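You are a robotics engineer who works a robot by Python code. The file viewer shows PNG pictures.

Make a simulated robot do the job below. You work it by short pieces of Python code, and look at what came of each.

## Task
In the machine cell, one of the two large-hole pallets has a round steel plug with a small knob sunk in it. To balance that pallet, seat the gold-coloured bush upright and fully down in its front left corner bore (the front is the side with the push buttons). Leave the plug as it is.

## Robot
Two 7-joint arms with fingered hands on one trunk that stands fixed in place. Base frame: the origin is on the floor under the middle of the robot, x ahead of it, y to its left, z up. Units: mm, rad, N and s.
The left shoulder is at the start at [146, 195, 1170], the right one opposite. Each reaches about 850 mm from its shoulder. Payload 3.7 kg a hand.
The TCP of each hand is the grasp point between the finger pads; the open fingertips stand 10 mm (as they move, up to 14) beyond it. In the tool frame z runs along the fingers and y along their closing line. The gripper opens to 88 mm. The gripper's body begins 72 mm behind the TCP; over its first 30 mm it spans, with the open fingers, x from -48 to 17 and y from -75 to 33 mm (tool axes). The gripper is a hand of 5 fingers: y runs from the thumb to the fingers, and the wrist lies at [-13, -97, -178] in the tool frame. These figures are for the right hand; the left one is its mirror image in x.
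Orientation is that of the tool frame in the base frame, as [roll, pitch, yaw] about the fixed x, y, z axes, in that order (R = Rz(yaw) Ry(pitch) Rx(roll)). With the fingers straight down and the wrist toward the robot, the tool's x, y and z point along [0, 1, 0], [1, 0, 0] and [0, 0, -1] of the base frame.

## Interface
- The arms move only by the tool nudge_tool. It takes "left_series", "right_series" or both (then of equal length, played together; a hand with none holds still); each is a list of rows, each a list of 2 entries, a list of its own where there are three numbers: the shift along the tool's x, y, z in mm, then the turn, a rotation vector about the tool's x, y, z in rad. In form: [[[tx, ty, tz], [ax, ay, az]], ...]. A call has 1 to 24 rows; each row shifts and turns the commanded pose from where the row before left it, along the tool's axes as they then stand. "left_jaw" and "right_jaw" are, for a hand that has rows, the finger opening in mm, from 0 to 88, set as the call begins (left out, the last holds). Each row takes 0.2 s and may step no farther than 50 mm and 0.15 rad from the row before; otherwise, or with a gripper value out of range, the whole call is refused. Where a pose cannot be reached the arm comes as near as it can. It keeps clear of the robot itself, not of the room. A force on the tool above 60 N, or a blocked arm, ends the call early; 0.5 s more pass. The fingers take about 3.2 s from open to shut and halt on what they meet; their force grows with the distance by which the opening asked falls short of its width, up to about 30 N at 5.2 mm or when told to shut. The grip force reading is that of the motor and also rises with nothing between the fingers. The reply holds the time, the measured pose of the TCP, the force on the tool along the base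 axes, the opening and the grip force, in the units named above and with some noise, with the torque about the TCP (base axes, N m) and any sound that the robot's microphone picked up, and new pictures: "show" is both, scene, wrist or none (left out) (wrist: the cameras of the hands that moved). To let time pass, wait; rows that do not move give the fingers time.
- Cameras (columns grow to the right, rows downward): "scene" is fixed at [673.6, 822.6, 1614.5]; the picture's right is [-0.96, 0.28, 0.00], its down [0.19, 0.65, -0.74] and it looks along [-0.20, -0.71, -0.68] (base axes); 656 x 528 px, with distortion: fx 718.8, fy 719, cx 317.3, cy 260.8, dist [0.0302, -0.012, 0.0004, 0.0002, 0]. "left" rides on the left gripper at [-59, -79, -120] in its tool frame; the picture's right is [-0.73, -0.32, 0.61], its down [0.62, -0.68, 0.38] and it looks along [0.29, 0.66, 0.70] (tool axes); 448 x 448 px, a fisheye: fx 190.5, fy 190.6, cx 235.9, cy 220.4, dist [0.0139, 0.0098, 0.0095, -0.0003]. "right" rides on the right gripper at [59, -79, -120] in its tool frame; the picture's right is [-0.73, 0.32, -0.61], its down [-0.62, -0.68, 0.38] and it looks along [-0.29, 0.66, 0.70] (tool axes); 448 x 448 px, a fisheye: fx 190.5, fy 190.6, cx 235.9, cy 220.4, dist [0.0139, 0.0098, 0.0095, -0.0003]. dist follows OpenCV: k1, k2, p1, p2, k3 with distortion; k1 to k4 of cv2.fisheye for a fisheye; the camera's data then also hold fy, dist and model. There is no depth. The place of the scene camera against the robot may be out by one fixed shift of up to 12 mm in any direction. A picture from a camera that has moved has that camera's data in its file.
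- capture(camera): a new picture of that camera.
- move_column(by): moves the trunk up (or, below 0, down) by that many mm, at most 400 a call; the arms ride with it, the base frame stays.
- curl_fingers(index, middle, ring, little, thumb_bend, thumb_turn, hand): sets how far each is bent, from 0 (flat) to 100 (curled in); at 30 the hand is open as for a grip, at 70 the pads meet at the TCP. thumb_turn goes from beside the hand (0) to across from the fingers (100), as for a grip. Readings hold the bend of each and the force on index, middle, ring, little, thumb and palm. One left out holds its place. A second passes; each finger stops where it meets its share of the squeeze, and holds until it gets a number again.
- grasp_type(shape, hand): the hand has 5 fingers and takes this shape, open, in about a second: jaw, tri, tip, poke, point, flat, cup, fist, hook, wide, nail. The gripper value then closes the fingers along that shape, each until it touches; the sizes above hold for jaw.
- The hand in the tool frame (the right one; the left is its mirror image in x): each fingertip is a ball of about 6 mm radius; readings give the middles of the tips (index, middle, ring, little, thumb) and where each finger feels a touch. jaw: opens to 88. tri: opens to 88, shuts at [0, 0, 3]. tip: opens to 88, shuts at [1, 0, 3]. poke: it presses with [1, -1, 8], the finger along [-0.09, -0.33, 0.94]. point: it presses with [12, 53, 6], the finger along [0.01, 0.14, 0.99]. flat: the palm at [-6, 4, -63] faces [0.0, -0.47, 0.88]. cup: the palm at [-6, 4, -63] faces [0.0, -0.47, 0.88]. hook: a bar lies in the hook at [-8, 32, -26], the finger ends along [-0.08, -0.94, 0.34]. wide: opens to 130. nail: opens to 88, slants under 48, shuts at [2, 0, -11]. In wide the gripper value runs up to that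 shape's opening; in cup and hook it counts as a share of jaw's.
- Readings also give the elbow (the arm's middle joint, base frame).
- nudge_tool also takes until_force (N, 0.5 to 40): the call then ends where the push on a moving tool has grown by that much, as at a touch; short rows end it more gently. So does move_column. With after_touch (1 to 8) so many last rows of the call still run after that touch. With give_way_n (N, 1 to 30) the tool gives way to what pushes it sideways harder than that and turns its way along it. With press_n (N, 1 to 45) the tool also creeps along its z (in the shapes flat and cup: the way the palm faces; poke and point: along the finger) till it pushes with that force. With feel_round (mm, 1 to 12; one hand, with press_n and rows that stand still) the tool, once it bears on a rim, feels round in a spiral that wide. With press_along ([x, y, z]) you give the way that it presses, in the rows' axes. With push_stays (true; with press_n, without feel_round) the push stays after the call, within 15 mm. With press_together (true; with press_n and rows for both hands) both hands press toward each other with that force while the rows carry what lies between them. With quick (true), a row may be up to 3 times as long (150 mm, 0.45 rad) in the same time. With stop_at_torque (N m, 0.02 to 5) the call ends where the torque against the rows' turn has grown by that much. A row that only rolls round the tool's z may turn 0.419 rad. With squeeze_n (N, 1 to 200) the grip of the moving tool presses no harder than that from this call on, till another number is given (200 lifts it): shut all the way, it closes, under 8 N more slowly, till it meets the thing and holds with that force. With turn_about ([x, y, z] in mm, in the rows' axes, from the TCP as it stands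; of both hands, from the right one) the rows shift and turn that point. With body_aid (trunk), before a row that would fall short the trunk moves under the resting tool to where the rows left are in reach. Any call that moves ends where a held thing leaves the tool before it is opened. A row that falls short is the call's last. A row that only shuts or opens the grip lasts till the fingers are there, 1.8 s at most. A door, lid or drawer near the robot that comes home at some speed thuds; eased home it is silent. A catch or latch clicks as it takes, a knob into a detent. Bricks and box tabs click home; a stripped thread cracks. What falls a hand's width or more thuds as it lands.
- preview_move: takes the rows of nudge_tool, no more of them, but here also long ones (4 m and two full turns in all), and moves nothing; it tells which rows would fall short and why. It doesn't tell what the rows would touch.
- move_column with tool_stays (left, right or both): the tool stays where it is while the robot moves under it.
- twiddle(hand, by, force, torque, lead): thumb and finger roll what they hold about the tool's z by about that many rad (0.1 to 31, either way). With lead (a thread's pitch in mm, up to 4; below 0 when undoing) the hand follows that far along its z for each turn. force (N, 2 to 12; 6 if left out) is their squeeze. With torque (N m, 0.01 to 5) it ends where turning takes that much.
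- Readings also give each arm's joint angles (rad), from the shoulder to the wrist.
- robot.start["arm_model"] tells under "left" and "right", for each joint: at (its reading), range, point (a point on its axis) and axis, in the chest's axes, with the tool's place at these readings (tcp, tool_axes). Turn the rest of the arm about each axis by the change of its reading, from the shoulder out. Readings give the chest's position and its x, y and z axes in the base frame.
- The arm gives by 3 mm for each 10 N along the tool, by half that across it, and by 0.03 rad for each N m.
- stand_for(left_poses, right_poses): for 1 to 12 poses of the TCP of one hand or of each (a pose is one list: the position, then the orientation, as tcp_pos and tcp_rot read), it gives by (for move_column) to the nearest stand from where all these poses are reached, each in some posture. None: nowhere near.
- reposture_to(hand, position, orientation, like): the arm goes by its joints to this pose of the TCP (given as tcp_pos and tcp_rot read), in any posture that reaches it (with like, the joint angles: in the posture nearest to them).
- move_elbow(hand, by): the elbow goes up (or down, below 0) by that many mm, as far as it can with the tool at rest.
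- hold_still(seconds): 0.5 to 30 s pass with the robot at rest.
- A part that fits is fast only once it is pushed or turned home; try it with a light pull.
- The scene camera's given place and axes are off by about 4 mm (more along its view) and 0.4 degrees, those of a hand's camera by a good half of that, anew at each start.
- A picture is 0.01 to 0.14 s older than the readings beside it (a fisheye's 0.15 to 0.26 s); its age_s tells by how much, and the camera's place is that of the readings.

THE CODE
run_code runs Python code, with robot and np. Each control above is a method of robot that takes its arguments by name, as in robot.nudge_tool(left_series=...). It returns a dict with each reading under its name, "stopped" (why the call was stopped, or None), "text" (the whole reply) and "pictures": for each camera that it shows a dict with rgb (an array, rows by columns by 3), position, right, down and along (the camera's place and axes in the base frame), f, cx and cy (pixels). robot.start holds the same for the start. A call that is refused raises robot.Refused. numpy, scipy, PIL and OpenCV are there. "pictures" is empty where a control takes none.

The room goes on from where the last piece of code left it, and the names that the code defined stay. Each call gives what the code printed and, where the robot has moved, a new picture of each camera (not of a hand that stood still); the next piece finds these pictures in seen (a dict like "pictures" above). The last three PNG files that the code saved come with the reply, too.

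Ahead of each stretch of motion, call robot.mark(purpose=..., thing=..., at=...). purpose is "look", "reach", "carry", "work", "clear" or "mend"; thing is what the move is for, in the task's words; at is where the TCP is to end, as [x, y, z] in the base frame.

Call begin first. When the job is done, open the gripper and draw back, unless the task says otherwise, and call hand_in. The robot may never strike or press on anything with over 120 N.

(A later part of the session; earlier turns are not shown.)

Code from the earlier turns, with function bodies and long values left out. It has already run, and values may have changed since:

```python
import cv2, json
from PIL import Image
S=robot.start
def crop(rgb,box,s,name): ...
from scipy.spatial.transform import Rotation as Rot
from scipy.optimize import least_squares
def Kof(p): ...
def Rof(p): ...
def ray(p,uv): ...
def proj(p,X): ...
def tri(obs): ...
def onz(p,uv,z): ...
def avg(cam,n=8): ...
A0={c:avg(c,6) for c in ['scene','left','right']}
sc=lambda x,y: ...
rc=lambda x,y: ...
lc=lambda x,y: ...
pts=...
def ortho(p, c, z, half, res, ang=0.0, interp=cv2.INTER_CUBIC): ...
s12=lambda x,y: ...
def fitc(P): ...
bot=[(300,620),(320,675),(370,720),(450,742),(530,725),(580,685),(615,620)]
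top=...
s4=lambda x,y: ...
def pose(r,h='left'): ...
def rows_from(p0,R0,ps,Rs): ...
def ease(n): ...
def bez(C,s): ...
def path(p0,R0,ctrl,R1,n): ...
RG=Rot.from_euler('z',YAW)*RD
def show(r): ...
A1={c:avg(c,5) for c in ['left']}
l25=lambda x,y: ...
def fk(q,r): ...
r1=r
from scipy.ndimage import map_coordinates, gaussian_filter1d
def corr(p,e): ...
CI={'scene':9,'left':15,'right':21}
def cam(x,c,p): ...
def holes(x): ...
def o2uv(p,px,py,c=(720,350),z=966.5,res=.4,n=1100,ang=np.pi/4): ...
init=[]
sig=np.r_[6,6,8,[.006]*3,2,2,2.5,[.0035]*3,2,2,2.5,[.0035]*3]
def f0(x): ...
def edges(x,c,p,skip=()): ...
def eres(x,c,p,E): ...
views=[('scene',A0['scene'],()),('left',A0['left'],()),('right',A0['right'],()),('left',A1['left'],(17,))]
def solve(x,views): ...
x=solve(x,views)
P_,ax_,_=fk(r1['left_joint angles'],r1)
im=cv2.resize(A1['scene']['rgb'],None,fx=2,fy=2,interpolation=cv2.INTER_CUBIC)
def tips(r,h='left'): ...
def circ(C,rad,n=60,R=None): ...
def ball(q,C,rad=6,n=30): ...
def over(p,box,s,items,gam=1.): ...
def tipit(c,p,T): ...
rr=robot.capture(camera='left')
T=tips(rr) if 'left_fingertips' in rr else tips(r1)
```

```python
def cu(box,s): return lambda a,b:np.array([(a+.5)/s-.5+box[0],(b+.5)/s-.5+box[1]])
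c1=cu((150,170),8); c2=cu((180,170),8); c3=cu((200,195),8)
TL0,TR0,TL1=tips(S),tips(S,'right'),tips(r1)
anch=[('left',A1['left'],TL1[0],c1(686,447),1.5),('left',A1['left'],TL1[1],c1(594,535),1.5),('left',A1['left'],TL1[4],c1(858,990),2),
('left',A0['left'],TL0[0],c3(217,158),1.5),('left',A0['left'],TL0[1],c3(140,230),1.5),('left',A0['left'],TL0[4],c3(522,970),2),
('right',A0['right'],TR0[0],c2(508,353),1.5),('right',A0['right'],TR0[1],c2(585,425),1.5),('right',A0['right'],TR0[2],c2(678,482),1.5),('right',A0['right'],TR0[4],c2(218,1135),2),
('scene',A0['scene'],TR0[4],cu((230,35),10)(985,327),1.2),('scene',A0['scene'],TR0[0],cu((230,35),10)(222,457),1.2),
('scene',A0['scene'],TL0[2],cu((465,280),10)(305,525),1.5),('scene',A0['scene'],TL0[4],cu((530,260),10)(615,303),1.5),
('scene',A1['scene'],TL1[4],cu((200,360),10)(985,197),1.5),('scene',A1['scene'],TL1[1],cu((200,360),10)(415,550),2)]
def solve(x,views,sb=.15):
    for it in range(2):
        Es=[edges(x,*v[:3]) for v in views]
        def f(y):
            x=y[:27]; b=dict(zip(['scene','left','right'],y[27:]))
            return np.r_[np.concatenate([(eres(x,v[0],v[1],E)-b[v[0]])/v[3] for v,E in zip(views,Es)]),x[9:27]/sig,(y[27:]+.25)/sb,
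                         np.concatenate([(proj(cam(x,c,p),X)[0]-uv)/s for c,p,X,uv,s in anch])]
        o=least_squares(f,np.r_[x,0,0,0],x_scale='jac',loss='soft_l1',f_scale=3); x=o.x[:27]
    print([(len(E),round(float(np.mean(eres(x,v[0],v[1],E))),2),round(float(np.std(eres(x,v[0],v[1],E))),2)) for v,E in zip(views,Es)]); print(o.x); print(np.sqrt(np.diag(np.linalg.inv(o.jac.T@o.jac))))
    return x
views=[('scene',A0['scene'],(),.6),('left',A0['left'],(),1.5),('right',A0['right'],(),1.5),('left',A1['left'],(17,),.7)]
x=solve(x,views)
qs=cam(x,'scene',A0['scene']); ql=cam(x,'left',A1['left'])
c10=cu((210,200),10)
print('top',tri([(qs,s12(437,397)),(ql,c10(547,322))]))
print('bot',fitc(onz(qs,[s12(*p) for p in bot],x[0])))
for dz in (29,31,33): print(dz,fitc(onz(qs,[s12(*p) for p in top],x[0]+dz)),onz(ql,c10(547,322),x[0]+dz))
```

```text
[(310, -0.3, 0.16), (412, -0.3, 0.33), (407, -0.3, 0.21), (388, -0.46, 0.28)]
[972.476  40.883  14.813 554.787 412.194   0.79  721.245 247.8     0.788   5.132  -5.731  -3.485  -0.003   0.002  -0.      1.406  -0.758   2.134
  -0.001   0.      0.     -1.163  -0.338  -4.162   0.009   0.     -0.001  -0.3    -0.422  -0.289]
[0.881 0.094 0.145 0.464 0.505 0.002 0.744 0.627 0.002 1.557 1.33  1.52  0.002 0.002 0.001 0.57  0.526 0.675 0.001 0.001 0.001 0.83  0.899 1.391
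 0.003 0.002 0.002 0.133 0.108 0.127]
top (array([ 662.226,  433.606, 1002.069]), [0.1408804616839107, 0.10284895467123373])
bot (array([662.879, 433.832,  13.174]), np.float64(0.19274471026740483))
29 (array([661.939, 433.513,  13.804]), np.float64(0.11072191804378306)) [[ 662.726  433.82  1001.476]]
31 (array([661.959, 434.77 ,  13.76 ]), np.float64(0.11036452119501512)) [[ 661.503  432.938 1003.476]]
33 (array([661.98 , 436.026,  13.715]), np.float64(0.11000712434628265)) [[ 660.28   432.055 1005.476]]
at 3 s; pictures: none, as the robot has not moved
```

```python
p0,R0=pose(r1)
r=robot.nudge_tool(left_series=path(p0,R0,[(660,433,1065),(662.4,433.7,1022)],RG,7)); show(r); r2=r
A2={c:avg(c,5) for c in ['left','scene']}
print(fk(r['left_joint angles'],r)[0])
crop(A2['left']['rgb'],(170,170,370,350),6,'a.png')
crop(A2['scene']['rgb'],(140,400,290,528),7,'b.png')
```

```text
stopped: None
t: 5.1
left_tcp_pos: [661.0, 434.7, 1019.0]
left_tcp_rot: [-3.142, 0.0, 1.828]
left_ft_force: [0.0, -0.4, 0.5]
left_wrist_torque: [-0.02, 0.01, -0.02]
left_gripper_width: 49.5
left_grip_force: 0.1
left_shape: tri
left_bend: [47.0, 47.0, 95.0, 96.0, 48.0, 100.0]
left_finger forces: [0.0, 0.1, 0.0, 0.0, 0.1, 0.0]
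left_fingertips: [[-7.6, 31.4, 2.2], [6.9, 31.5, 3.0], [21.0, -5.7, -45.5], [31.4, -6.2, -52.2], [-0.4, -32.4, 2.5]]
left_joint angles: [-0.539, 1.951, 0.744, 1.66, 1.346, -0.89, 0.803]
left_elbow: [267.5, 495.6, 1244.7]
left joints allow a turn about the tool's z of: [1.92, -2.269]
trunk travel left (down, up): [-191.0, 224.0]
chest position: [128.6, 0.4, 1177.0]
[[ 147.51   125.4   1170.488]
 [ 147.51   195.4   1170.488]
 [ 175.831  288.127 1194.408]
 [ 270.612  496.91  1245.399]
 [ 372.644  491.173 1234.581]
 [ 566.042  421.692 1197.38 ]
 [ 597.968  430.036 1153.519]
 [ 662.825  434.168 1019.481]]
at 5 s; pictures: scene, left, a.png, b.png
```

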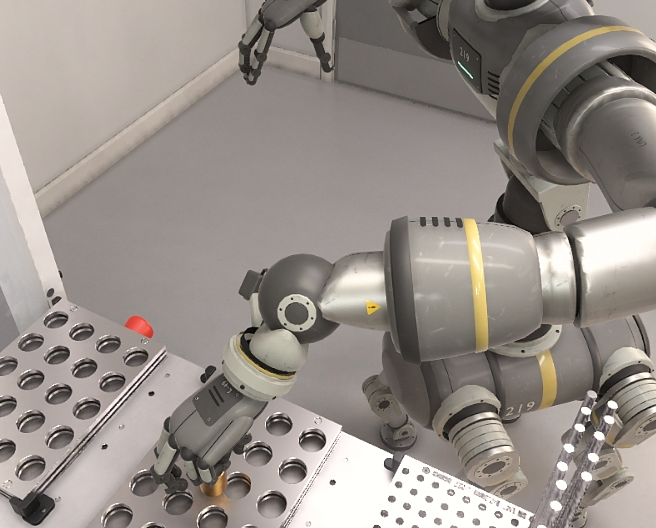

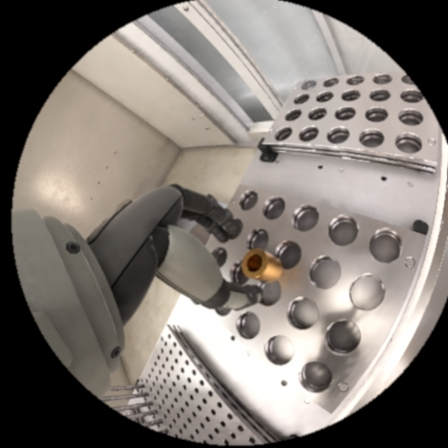

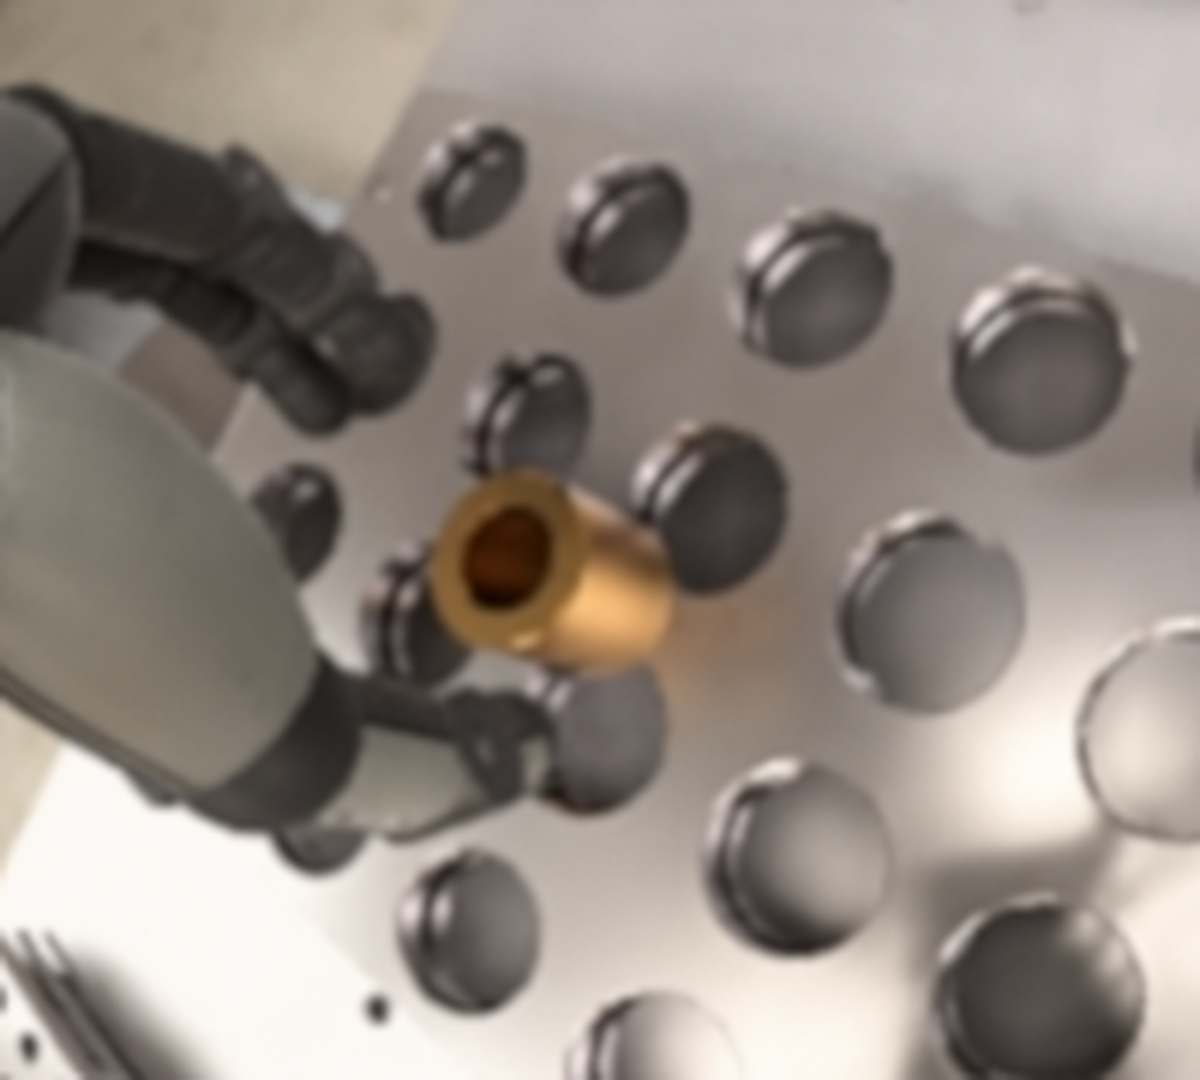

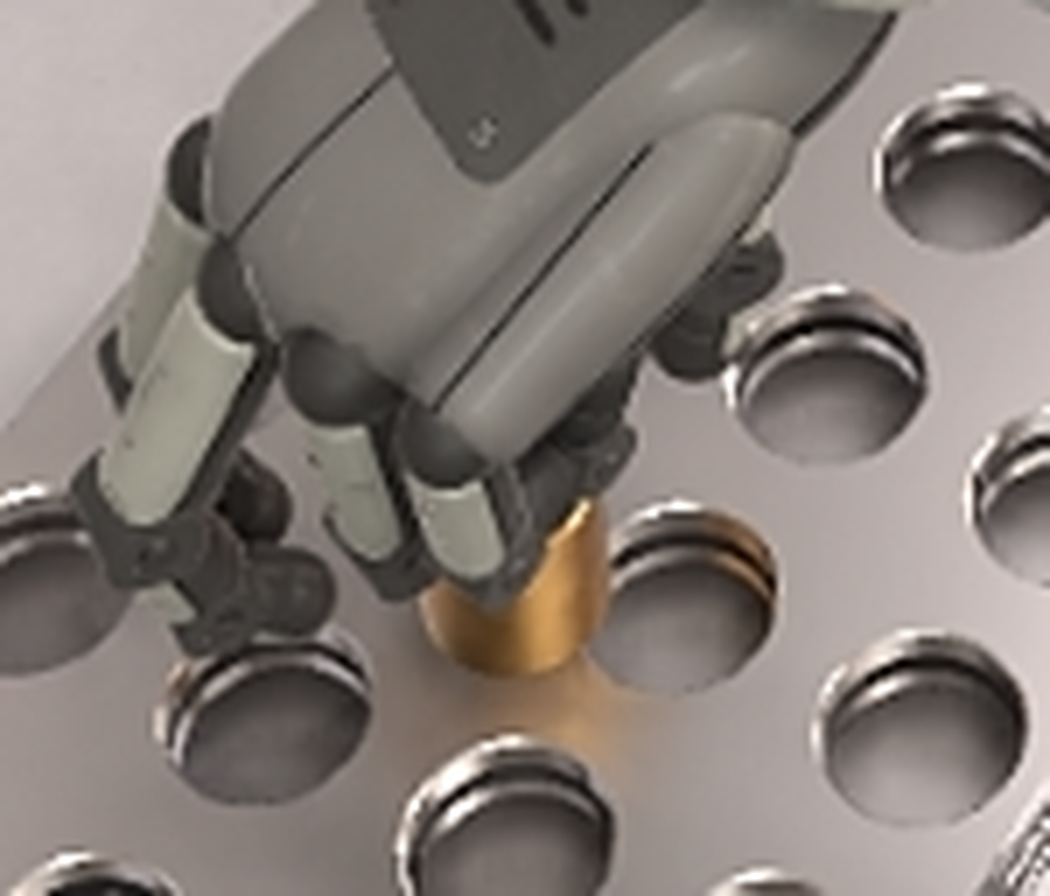

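```python
print(A2['left']['position'], pose(r2)[0]+pose(r2)[1].apply([-59,-79,-120]), pose(r1)[1].inv().apply(A1['left']['position']-pose(r1)[0]),pose(r2)[1].inv().apply(A2['left']['position']-pose(r2)[0]))
TL2=tips(r2); c7=cu((140,400),7); c6=cu((170,170),6)
anch+= [('scene',A2['scene'],TL2[1],c7(290,590),1.5),('scene',A2['scene'],TL2[0],c7(250,505),2),('scene',A2['scene'],TL2[4],c7(697,335),1.5)]
for c,p,X,uv,s in anch[-3:]: print(proj(cam(x,c,p),X)[0]-uv)
views.append(('left',A2['left'],(8,12,16,17,18,9,13),.7))
x=solve(x,views)
qs=cam(x,'scene',A0['scene']); ql=cam(x,'left',A1['left']); q2=cam(x,'left',A2['left'])
B,e=tri([(qs,s12(437,397)),(ql,c10(547,322)),(q2,c6(507,557))]); print('top',B,e)
print('bot',fitc(onz(qs,[s12(*p) for p in bot],x[0])))
H=holes(x)
it=[(q2,circ(B,13.5),(0,255,0)),(q2,circ([B[0],B[1],x[0]],13.5),(0,255,255))]+[(q2,circ(h,14.5),(255,0,0)) for h in H]
Image.fromarray(over(A2['left'],(230,195,370,335),8,it)).save('a.png')
crop(A2['left']['rgb'],(250,60,448,200),6,'b.png')
it=[(qs,circ(B,13.5),(0,255,0)),(qs,circ([B[0],B[1],x[0]],13.5),(0,255,255))]+[(qs,circ(h,14.5),(255,0,0)) for h in H]+[(qs,circ(h-[0,0,5],14.5),(0,0,255)) for h in H]+[(qs,circ(h-[0,0,15],14.5),(0,255,0)) for h in H]
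Image.fromarray(over(A0['scene'],(175,435,285,515),11,it)).save('c.png')
```

```text
[ 600.7  356.7 1139.1] [ 599.56   357.533 1138.968] [ -58.988  -80.111 -120.028] [ -60.095  -78.109 -120.132]
[ 1.87  -2.431]
[ 1.511 -2.802]
[ 2.143 -2.949]
[(310, -0.6, 0.16), (411, -0.28, 0.29), (406, -0.35, 0.21), (353, -1.39, 0.42), (284, -0.57, 0.34)]
[972.632  40.65   15.067 553.731 411.238   0.789 719.255 246.885   0.789   6.359  -3.789   1.115  -0.      0.001   0.001  -1.439  -1.65    1.633
  -0.005   0.011  -0.003  -1.199  -0.468  -4.054   0.007  -0.001  -0.003  -0.587  -0.911  -0.332]
[0.686 0.068 0.146 0.399 0.458 0.001 0.558 0.556 0.002 1.451 1.242 1.205 0.002 0.002 0.001 0.555 0.441 0.559 0.001 0.001 0.001 0.829 0.875 1.369
 0.002 0.002 0.002 0.159 0.128 0.132]
top [ 660.991  432.774 1003.009] [0.6334204029610655, 0.5703947379971028, 0.6734367601461096]
bot (array([661.232, 432.595,  13.1  ]), np.float64(0.19466861370425023))
at 5 s; pictures: a.png, b.png, c.png
```

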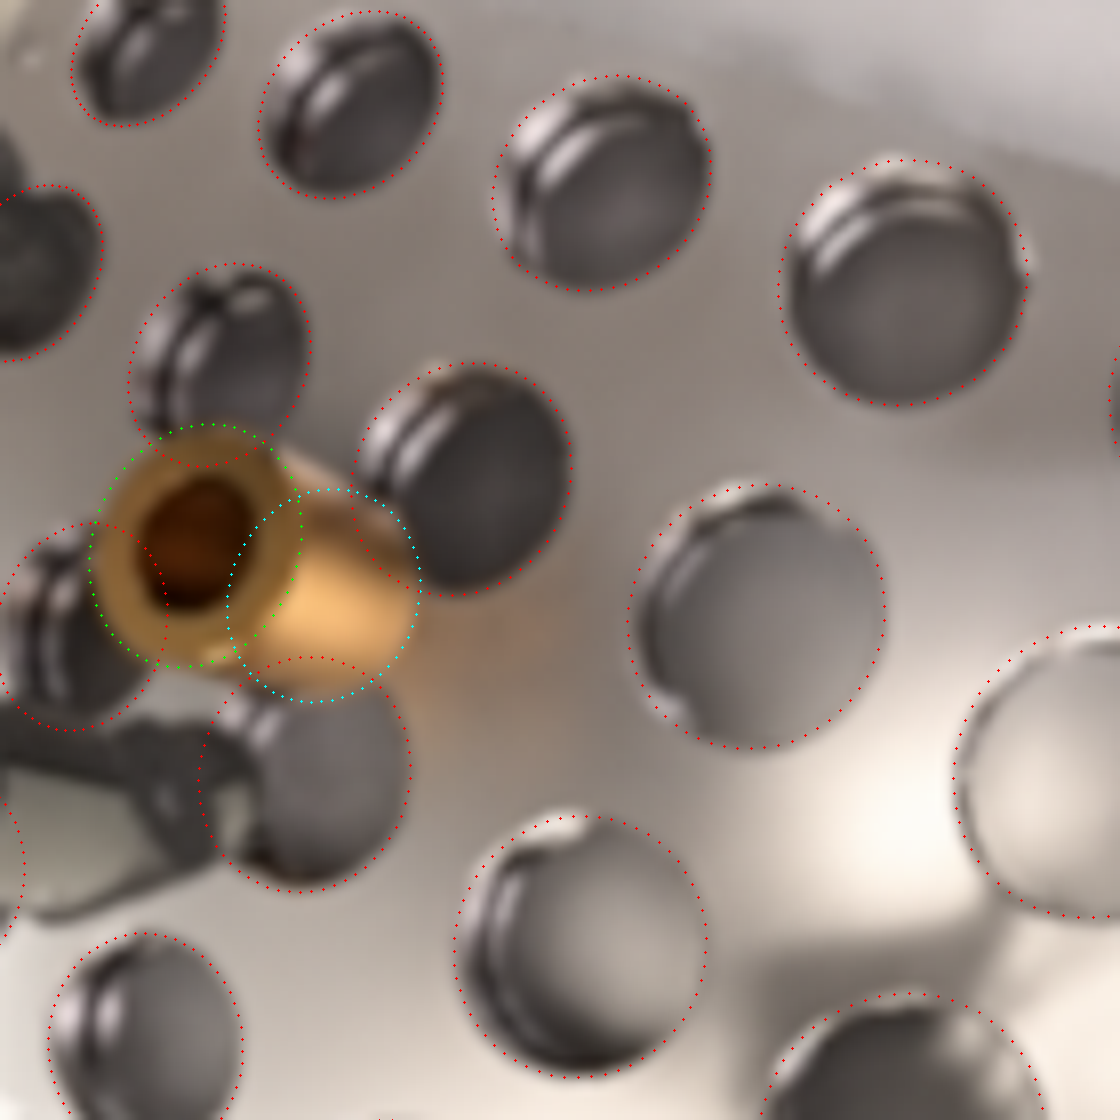

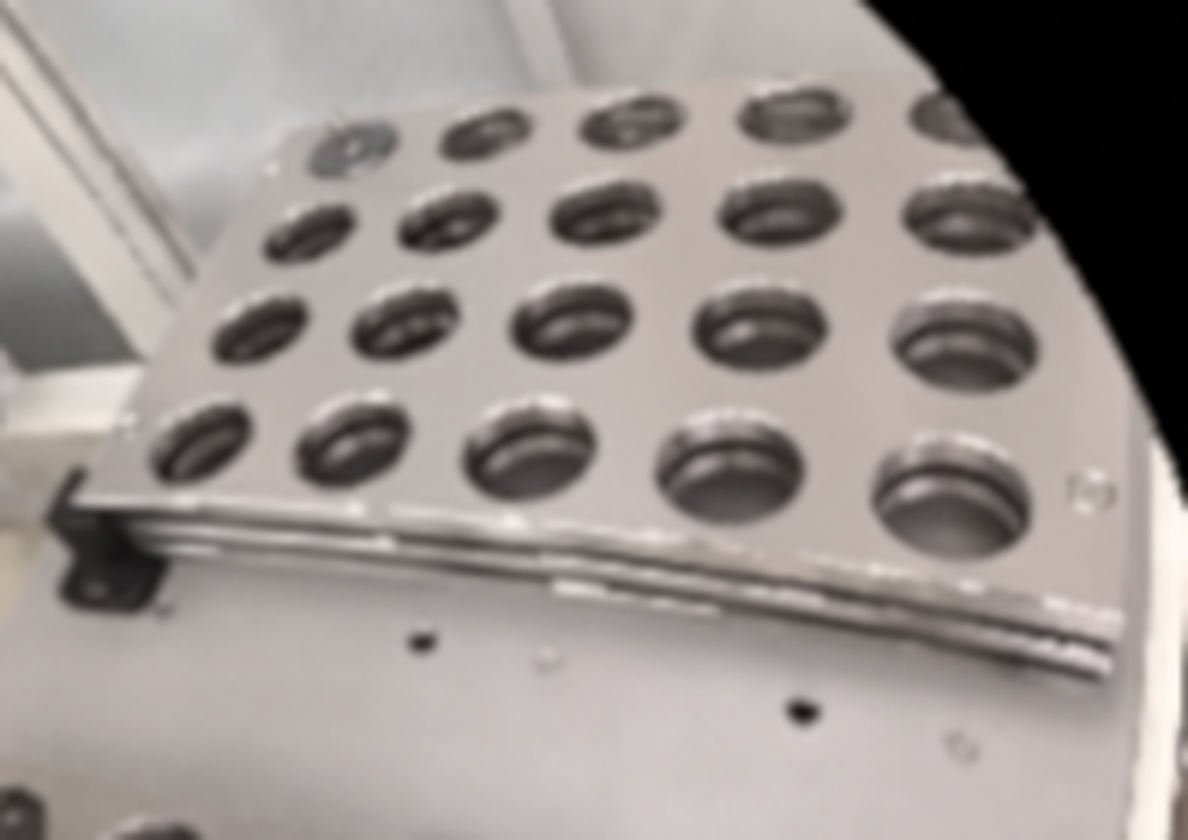

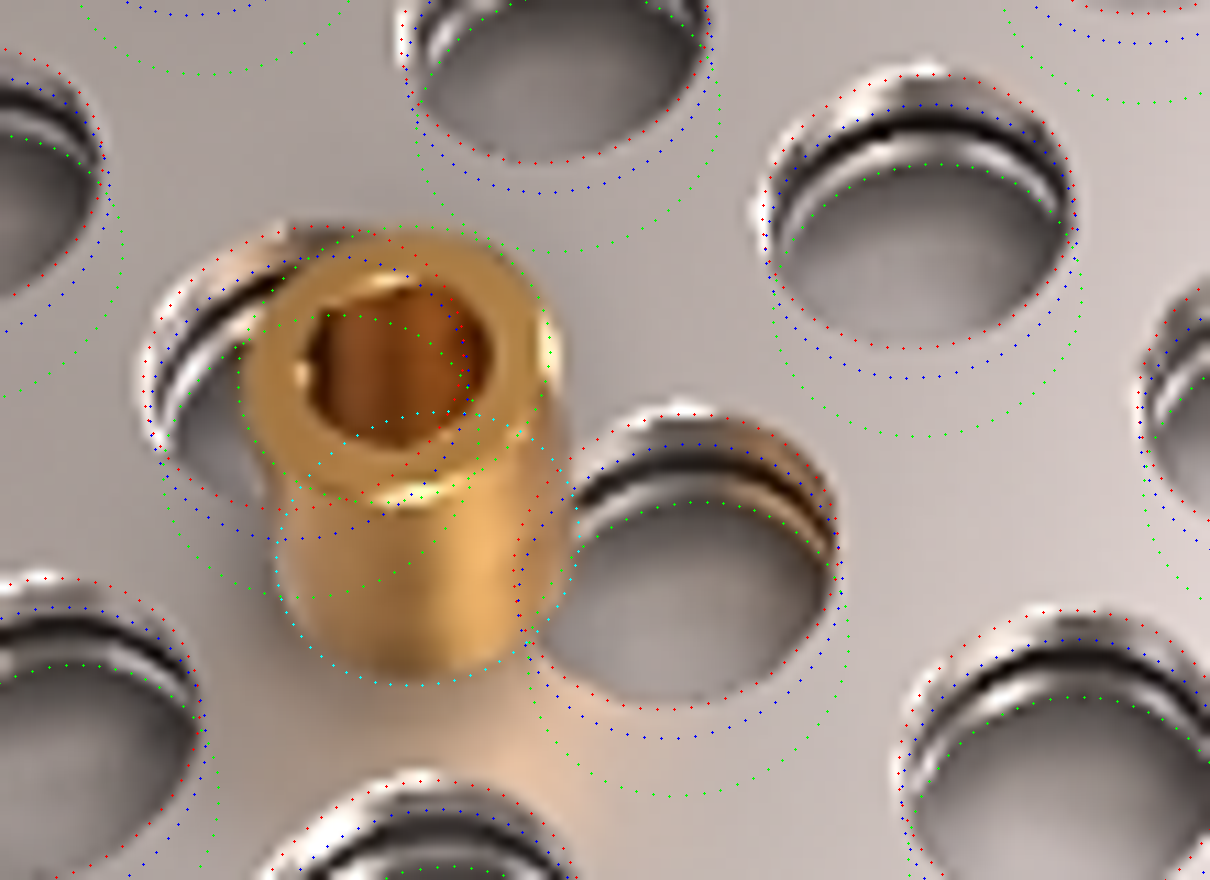

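```python
LV=[dict(r=S,L=A0['left'],Sc=A0['scene'],skip=(),s=1.5),dict(r=r1,L=A1['left'],Sc=A1['scene'],skip=(17,),s=.7),dict(r=r2,L=A2['left'],Sc=A2['scene'],skip=(8,12,16,17,18,9,13),s=.7)]
def mv(k,y,X):
    e=y[30+6*k:36+6*k]; p=pose(LV[k]['r'])[0]; return p+e[:3]+Rot.from_rotvec(e[3:]).apply(X-p)
def lcam0(k,y):
    q=dict(LV[k]['L']); Q=Rot.from_rotvec(y[33+6*k:36+6*k]); q['position']=mv(k,y,q['position'])
    for a in ('right','down','along'): q[a]=Q.apply(q[a])
    return q
def lcam(k,y): return cam(y,'left',lcam0(k,y))
def solve2(y):
    y=np.r_[y,np.zeros(30+6*len(LV)-len(y))]
    for it in range(2):
        E0=edges(y,'scene',A0['scene']); E1=edges(y,'right',A0['right']); Es=[edges(y,'left',lcam0(k,y),v['skip']) for k,v in enumerate(LV)]
        def f(y):
            o=[(eres(y,'scene',A0['scene'],E0)-y[27])/.6,(eres(y,'right',A0['right'],E1)-y[29])/1.5,y[9:27]/sig,(y[27:30]+.25)/.12,y[30:]/np.tile([1,1,1,.003,.003,.003],len(LV))]
            for k,v in enumerate(LV): o.append((eres(y,'left',lcam0(k,y),Es[k])-y[28])/v['s'])
            for c,p,X,uv,s in anch:
                if c=='scene' and X[1]>150:
                    X=mv([i for i,v in enumerate(LV) if v['Sc'] is p][0],y,X)
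                o.append((proj(cam(y,c,p),X)[0]-uv)/s)
            return np.concatenate(o)
        o=least_squares(f,y,x_scale='jac',loss='soft_l1',f_scale=3); y=o.x
    print([(len(E),round(float(np.mean(eres(y,'left',lcam0(k,y),E))),2),round(float(np.std(eres(y,'left',lcam0(k,y),E))),2)) for k,E in enumerate(Es)])
    print(y[:9],y[27:30]);print(y[9:27].reshape(-1,6)); print(y[30:].reshape(-1,6))
    return y
y=solve2(x)
qs=cam(y,'scene',A0['scene'])
B,e=tri([(qs,s12(437,397)),(lcam(1,y),c10(547,322)),(lcam(2,y),c6(507,557))]); print('top',B,e)
print('bot',fitc(onz(qs,[s12(*p) for p in bot],y[0])),fitc(onz(qs,[s12(*p) for p in top],B[2]-.5)))
tcp=mv(2,y,pose(r2)[0]); print('tcp',tcp,'bush-tcp',B-tcp)
cb=cu((250,60),6)
print(tri([(qs,sc(529,397)),(lcam(2,y),cb(802,711))]),tri([(qs,sc(366,582)),(lcam(2,y),cb(422,642))]))
```

```text
[(412, -0.44, 0.2), (386, -0.41, 0.19), (317, -0.4, 0.27)]
[972.879  40.654  14.761 554.095 410.607   0.786 718.85  246.191   0.785] [-0.32  -0.403 -0.285]
[[ 3.451 -4.251  1.69  -0.     0.005  0.003]
 [ 0.318 -1.845  1.696 -0.003  0.007 -0.   ]
 [-1.122 -0.609 -3.823  0.005 -0.001 -0.002]]
[[ 0.288 -0.331 -0.    -0.    -0.001  0.002]
 [-0.08  -0.205 -0.76  -0.001  0.005 -0.004]
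 [ 0.533  0.236  0.192 -0.003  0.001  0.001]]
top [ 661.31   431.548 1002.461] [0.46496315585351805, 0.02465894723999941, 0.5463326320766086]
bot (array([661.641, 431.725,  13.087]), np.float64(0.1923799101760677)) (array([660.728, 431.625,  13.72 ]), np.float64(0.10891338215784162))
tcp [ 661.533  434.936 1019.192] bush-tcp [ -0.223  -3.387 -16.731]
(array([708.92 , 285.994, 950.975]), [0.20869450872186096, 0.22175942332662443]) (array([764.249, 341.91 , 951.444]), [0.20012247592585086, 0.16979722485668705])
at 5 s; pictures: none, as the robot has not moved
```

```python
p0,R0=pose(r2)
r=robot.nudge_tool(left_series=path(p0,R0,[p0+[0,-2.7,-8],p0+[-.1,-2.7,-19.0]],R0,4)+[[[0,0,0],[0,0,0]]],left_jaw=40); show(r); r3=r
A3={c:avg(c,3) for c in ['left','scene']}
q=cam(y,'left',A3['left'])
Image.fromarray(over(A3['left'],(190,195,330,335),8,[(q,circ(B,13.5),(0,255,0))]+[(q,ball(q,t),(255,0,0)) for t in tips(r3)[[0,1,4]]],.8)).save('a.png')
```

```text
stopped: None
t: 6.3
left_tcp_pos: [660.3, 431.3, 1000.7]
left_tcp_rot: [-3.142, 0.0, 1.828]
left_ft_force: [-0.1, -0.1, -0.3]
left_wrist_torque: [0.02, 0.0, -0.02]
left_gripper_width: 39.0
left_grip_force: 0.1
left_shape: tri
left_bend: [51.0, 52.0, 95.0, 96.0, 53.0, 100.0]
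left_finger forces: [0.1, 0.1, 0.1, 0.0, 0.0, 0.0]
left_fingertips: [[-7.5, 25.9, 3.2], [7.8, 24.6, 2.9], [21.0, -5.7, -45.5], [29.9, -6.8, -51.9], [-0.2, -26.2, 1.5]]
left_joint angles: [-0.592, 1.943, 0.761, 1.674, 1.299, -0.866, 0.841]
left_elbow: [270.4, 498.0, 1235.9]
left joints allow a turn about the tool's z of: [2.094, -2.443]
trunk travel left (down, up): [-191.0, 224.0]
chest position: [128.1, 0.4, 1177.3]
at 6 s; pictures: scene, left, a.png
```

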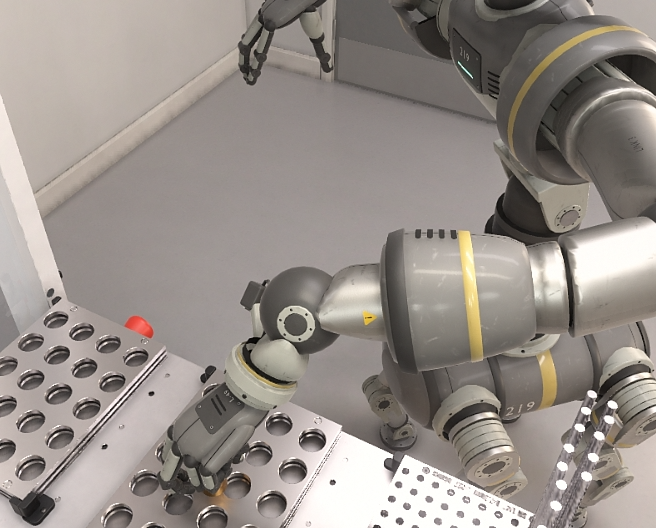

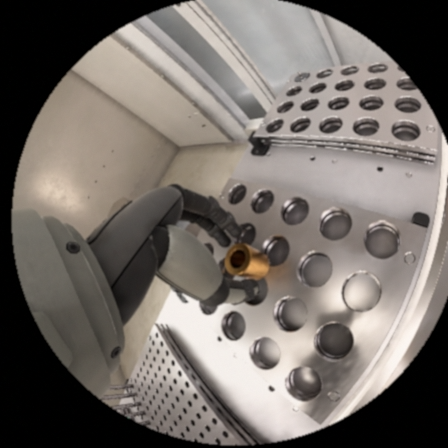

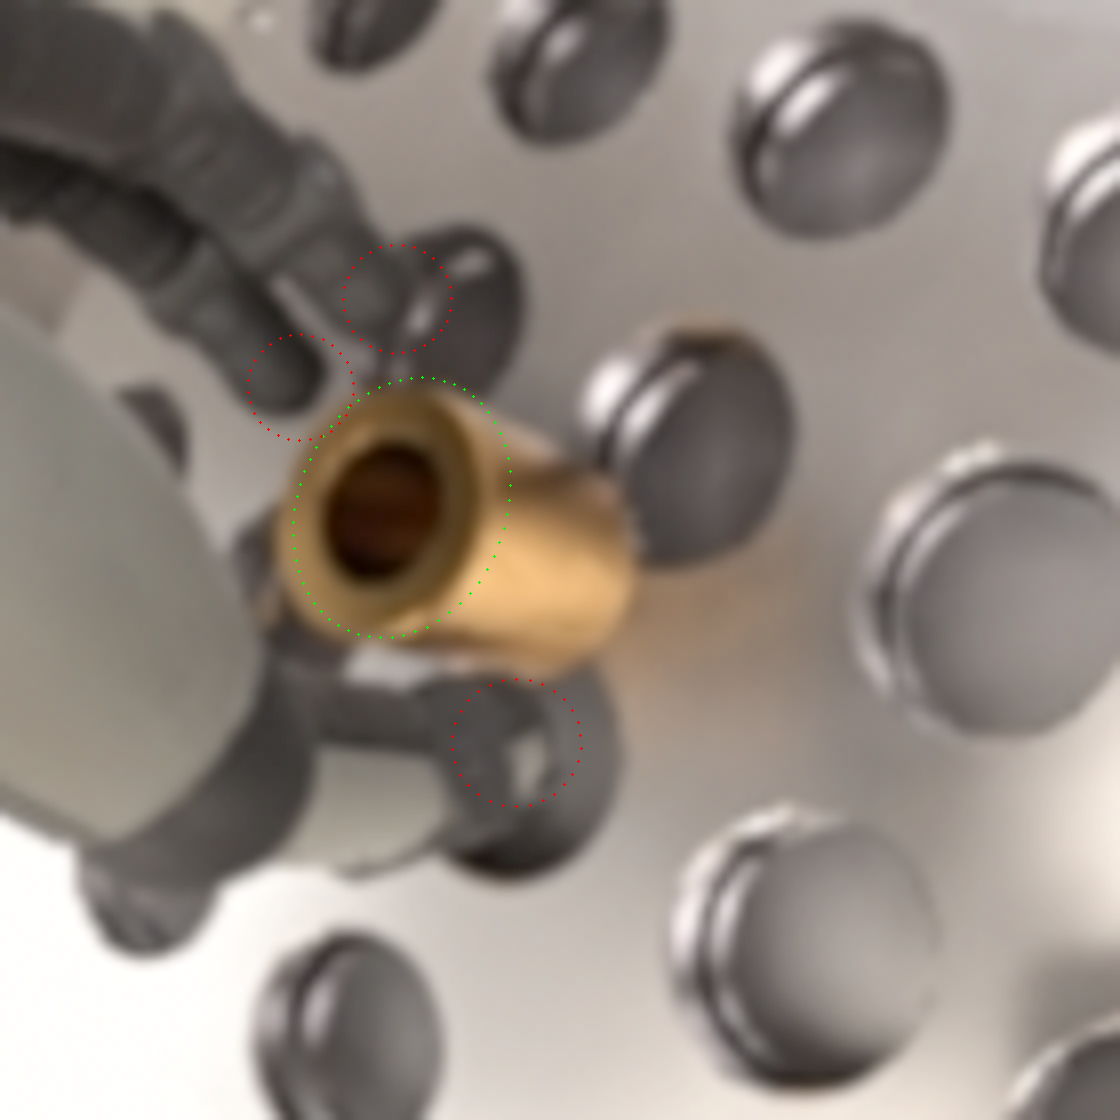

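```python
LV.append(dict(r=r3,L=A3['left'],Sc=A3['scene'],skip=(8,12,16,17,18,9,13,14),s=.7))
y=np.r_[y,y[-6:]]
y=solve2(y); y=solve2(y)
qs=cam(y,'scene',A0['scene']); c8=cu((190,195),8)
B,e=tri([(qs,s12(437,397)),(lcam(1,y),c10(547,322)),(lcam(2,y),c6(507,557)),(lcam(3,y),c8(382,512))]); print('top',B,e)
tcp=mv(3,y,pose(r3)[0]); print('tcp',tcp,'bush-tcp',B-tcp)
for v in LV:
    p,R=pose(v['r']); print(R.inv().apply(v['L']['position']-p),(R.inv()*Rot.from_matrix(Rof(v['L']))).as_rotvec())
```

```text
[(412, -0.51, 0.2), (390, -0.49, 0.2), (316, -0.47, 0.26), (298, -0.49, 0.27)]
[973.188  40.637  14.803 553.965 410.796   0.786 718.647 246.506   0.786] [-0.344 -0.479 -0.291]
[[ 3.499 -4.225  1.714 -0.     0.005  0.002]
 [ 0.333 -1.935  1.756 -0.003  0.007 -0.   ]
 [-1.136 -0.628 -3.935  0.006 -0.001 -0.002]]
[[ 0.323 -0.25   0.186 -0.    -0.002  0.002]
 [-0.209  0.064 -0.461 -0.     0.005 -0.005]
 [ 0.342  0.503  0.505 -0.002  0.     0.001]
 [ 0.297 -0.811 -0.822 -0.001  0.001  0.001]]
[(412, -0.51, 0.2), (391, -0.49, 0.2), (316, -0.47, 0.26), (300, -0.5, 0.27)]
[973.18   40.639  14.797 553.943 410.803   0.786 718.612 246.51    0.786] [-0.34  -0.481 -0.291]
[[ 3.427 -4.185  1.715 -0.     0.005  0.002]
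 [ 0.352 -1.949  1.741 -0.003  0.007 -0.   ]
 [-1.132 -0.64  -3.945  0.006 -0.001 -0.002]]
[[ 0.307 -0.255  0.17  -0.    -0.002  0.002]
 [-0.189  0.065 -0.446 -0.001  0.005 -0.004]
 [ 0.333  0.51   0.509 -0.002  0.     0.001]
 [ 0.299 -0.822 -0.832 -0.001  0.001  0.001]]
top [ 661.11   431.765 1002.748] [0.45464954809764435, 0.042306499136466384, 0.570808757596909, 0.15325183050896876]
tcp [660.599 430.478 999.868] bush-tcp [0.511 1.287 2.879]
[ -58.524  -80.08  -119.833] [-0.683 -0.796 -2.374]
[ -58.988  -80.111 -120.028] [-0.687 -0.799 -2.374]
[ -60.095  -78.109 -120.132] [-0.689 -0.795 -2.376]
[ -59.362  -78.536 -121.132] [-0.689 -0.798 -2.377]
at 6 s; pictures: none, as the robot has not moved
```

```python
p0,R0=pose(r3); Z=[[0,0,0],[0,0,0]]
r=robot.nudge_tool(left_series=[[R0.inv().apply([.2,1.0,-1.2]).tolist(),[0,0,0]]]+[Z]*4,left_jaw=0,squeeze_n=14); show(r); r4=r
A4={c:avg(c,3) for c in ['left','scene']}
q=cam(y,'left',A4['left'])
Image.fromarray(over(A4['left'],(190,195,330,335),8,[(q,circ(B,13.5),(0,255,0))]+[(q,ball(q,t),(255,0,0)) for t in tips(r4)[[0,1,4]]],.8)).save('a.png')
```

```text
stopped: None
t: 7.8
left_tcp_pos: [660.7, 432.5, 1000.2]
left_tcp_rot: [-3.142, 0.0, 1.83]
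left_ft_force: [-0.1, 0.5, -0.1]
left_mean force: [0.26, -0.13, 0.21]
left_wrist_torque: [-0.03, -0.04, 0.03]
left_gripper_width: 20.0
left_grip_force: 10.3
left_shape: tri
left_bend: [62.0, 63.0, 96.0, 97.0, 60.0, 100.0]
left_finger forces: [5.4, 2.8, 0.1, 0.0, 8.5, 0.0]
left_fingertips: [[-7.2, 14.7, 3.4], [7.5, 14.2, 2.2], [20.9, -5.8, -48.4], [30.5, -7.6, -52.9], [1.3, -18.0, 1.1]]
left_touch: [[-7.3, 11.0, 3.4], [4.2, 10.7, 2.5], -, -, [0.1, -13.7, 1.8]]
left_joint angles: [-0.595, 1.943, 0.759, 1.67, 1.3, -0.862, 0.84]
left_elbow: [272.6, 498.4, 1237.6]
left joints allow a turn about the tool's z of: [2.094, -2.443]
trunk travel left (down, up): [-191.0, 224.0]
chest position: [128.3, 0.4, 1177.2]
at 8 s; pictures: scene, left, a.png
```

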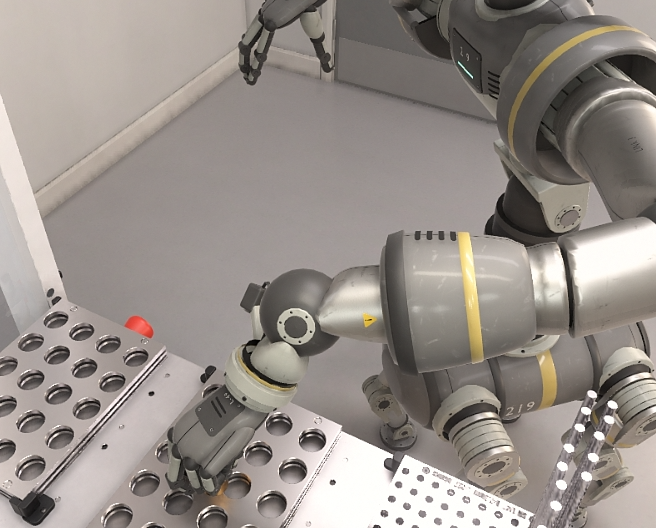

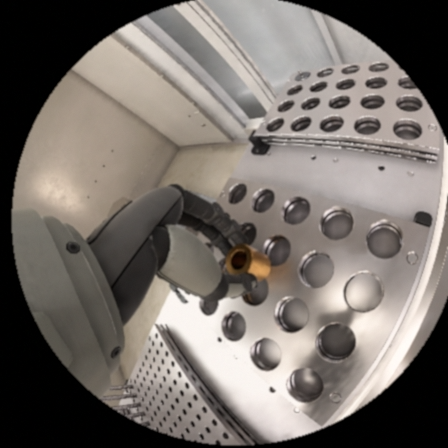

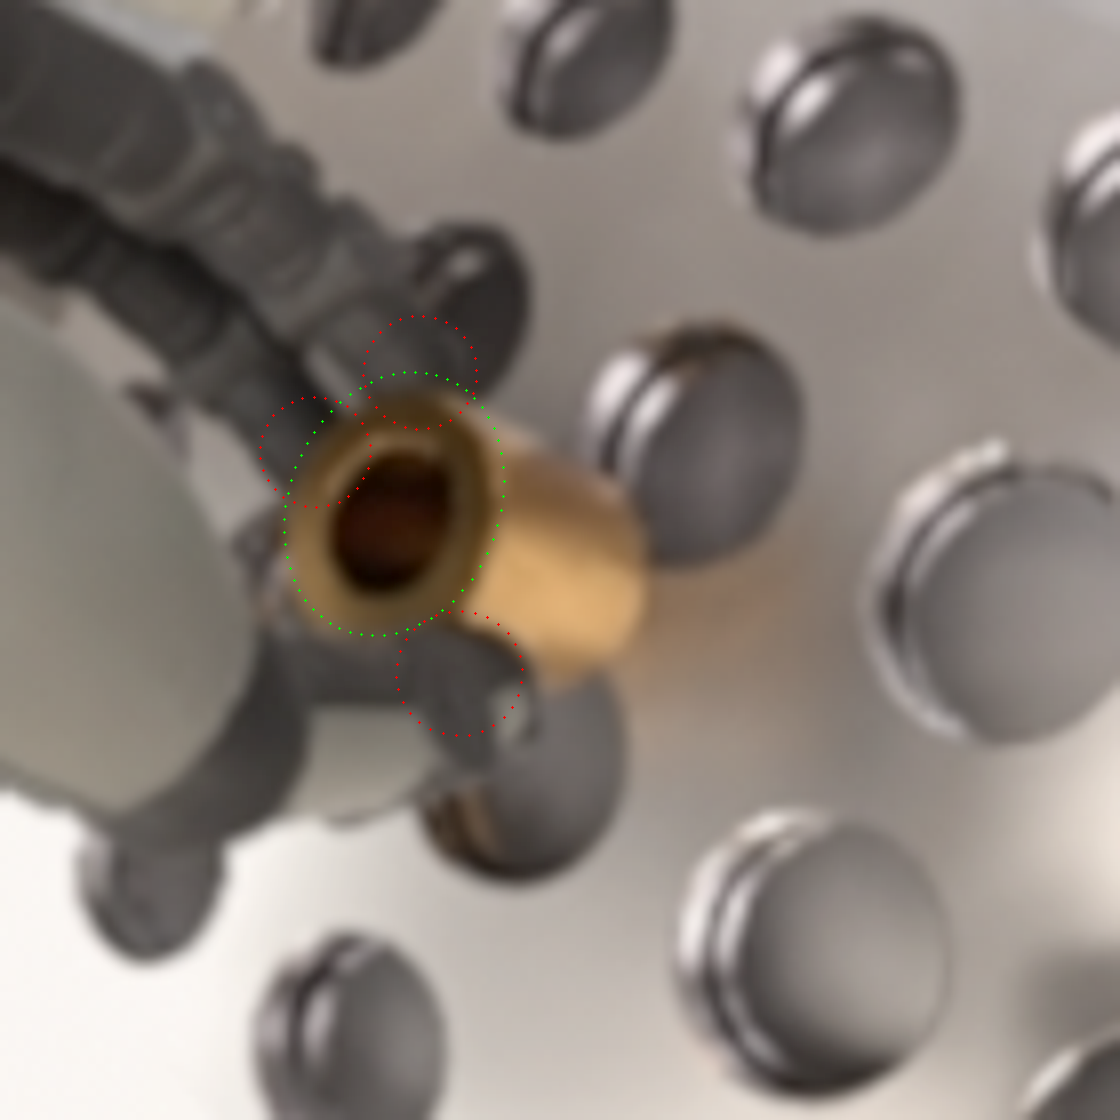

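```python
robot.mark(purpose='carry',thing='gold-coloured bush',at=[719,248,982])
p0,R0=pose(r4); G=np.array([719.1,248.2,1010])
r=robot.nudge_tool(left_series=path(p0,R0,[p0+[0,0,25],p0+[0,0,45],G+[0,0,35],G+[0,0,15],G],R0,14)+[Z]); show(r); r5=r
A5={c:avg(c,5) for c in ['left','scene']}
q=cam(y,'left',A5['left']); H=holes(y)
Image.fromarray(over(A5['left'],(190,195,330,335),8,[(q,circ(h,14.5),(255,0,0)) for h in H],.8)).save('a.png')
crop(A5['scene']['rgb'],(85,300,185,390),11,'b.png')
crop(A5['left']['rgb'],(170,100,370,280),6,'c.png')
```

```text
stopped: None
t: 10.9
left_tcp_pos: [720.1, 248.8, 1010.0]
left_tcp_rot: [-3.142, 0.0, 1.83]
left_ft_force: [-0.1, 0.8, -0.5]
left_wrist_torque: [0.0, -0.02, 0.02]
left_gripper_width: 18.0
left_grip_force: 14.1
left_shape: tri
left_bend: [62.0, 64.0, 100.0, 100.0, 60.0, 100.0]
left_finger forces: [8.6, 5.0, 0.1, 0.0, 13.5, 0.2]
left_fingertips: [[-6.8, 14.3, 3.5], [6.8, 12.9, 2.4], [21.6, -4.0, -55.3], [31.1, -4.7, -59.5], [-0.2, -17.6, 2.0]]
left_touch: [[-6.9, 10.9, 3.6], [5.1, 9.6, 2.4], -, -, [0.4, -14.6, 2.3]]
left_joint angles: [-0.71, 2.4, 0.85, 1.649, 1.285, -0.929, 1.288]
left_elbow: [383.3, 403.8, 1284.4]
left joints allow a turn about the tool's z of: [1.92, -0.873]
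trunk travel left (down, up): [-191.0, 224.0]
chest position: [128.7, 0.1, 1176.1]
at 11 s; pictures: scene, left, a.png, b.png, c.png
```

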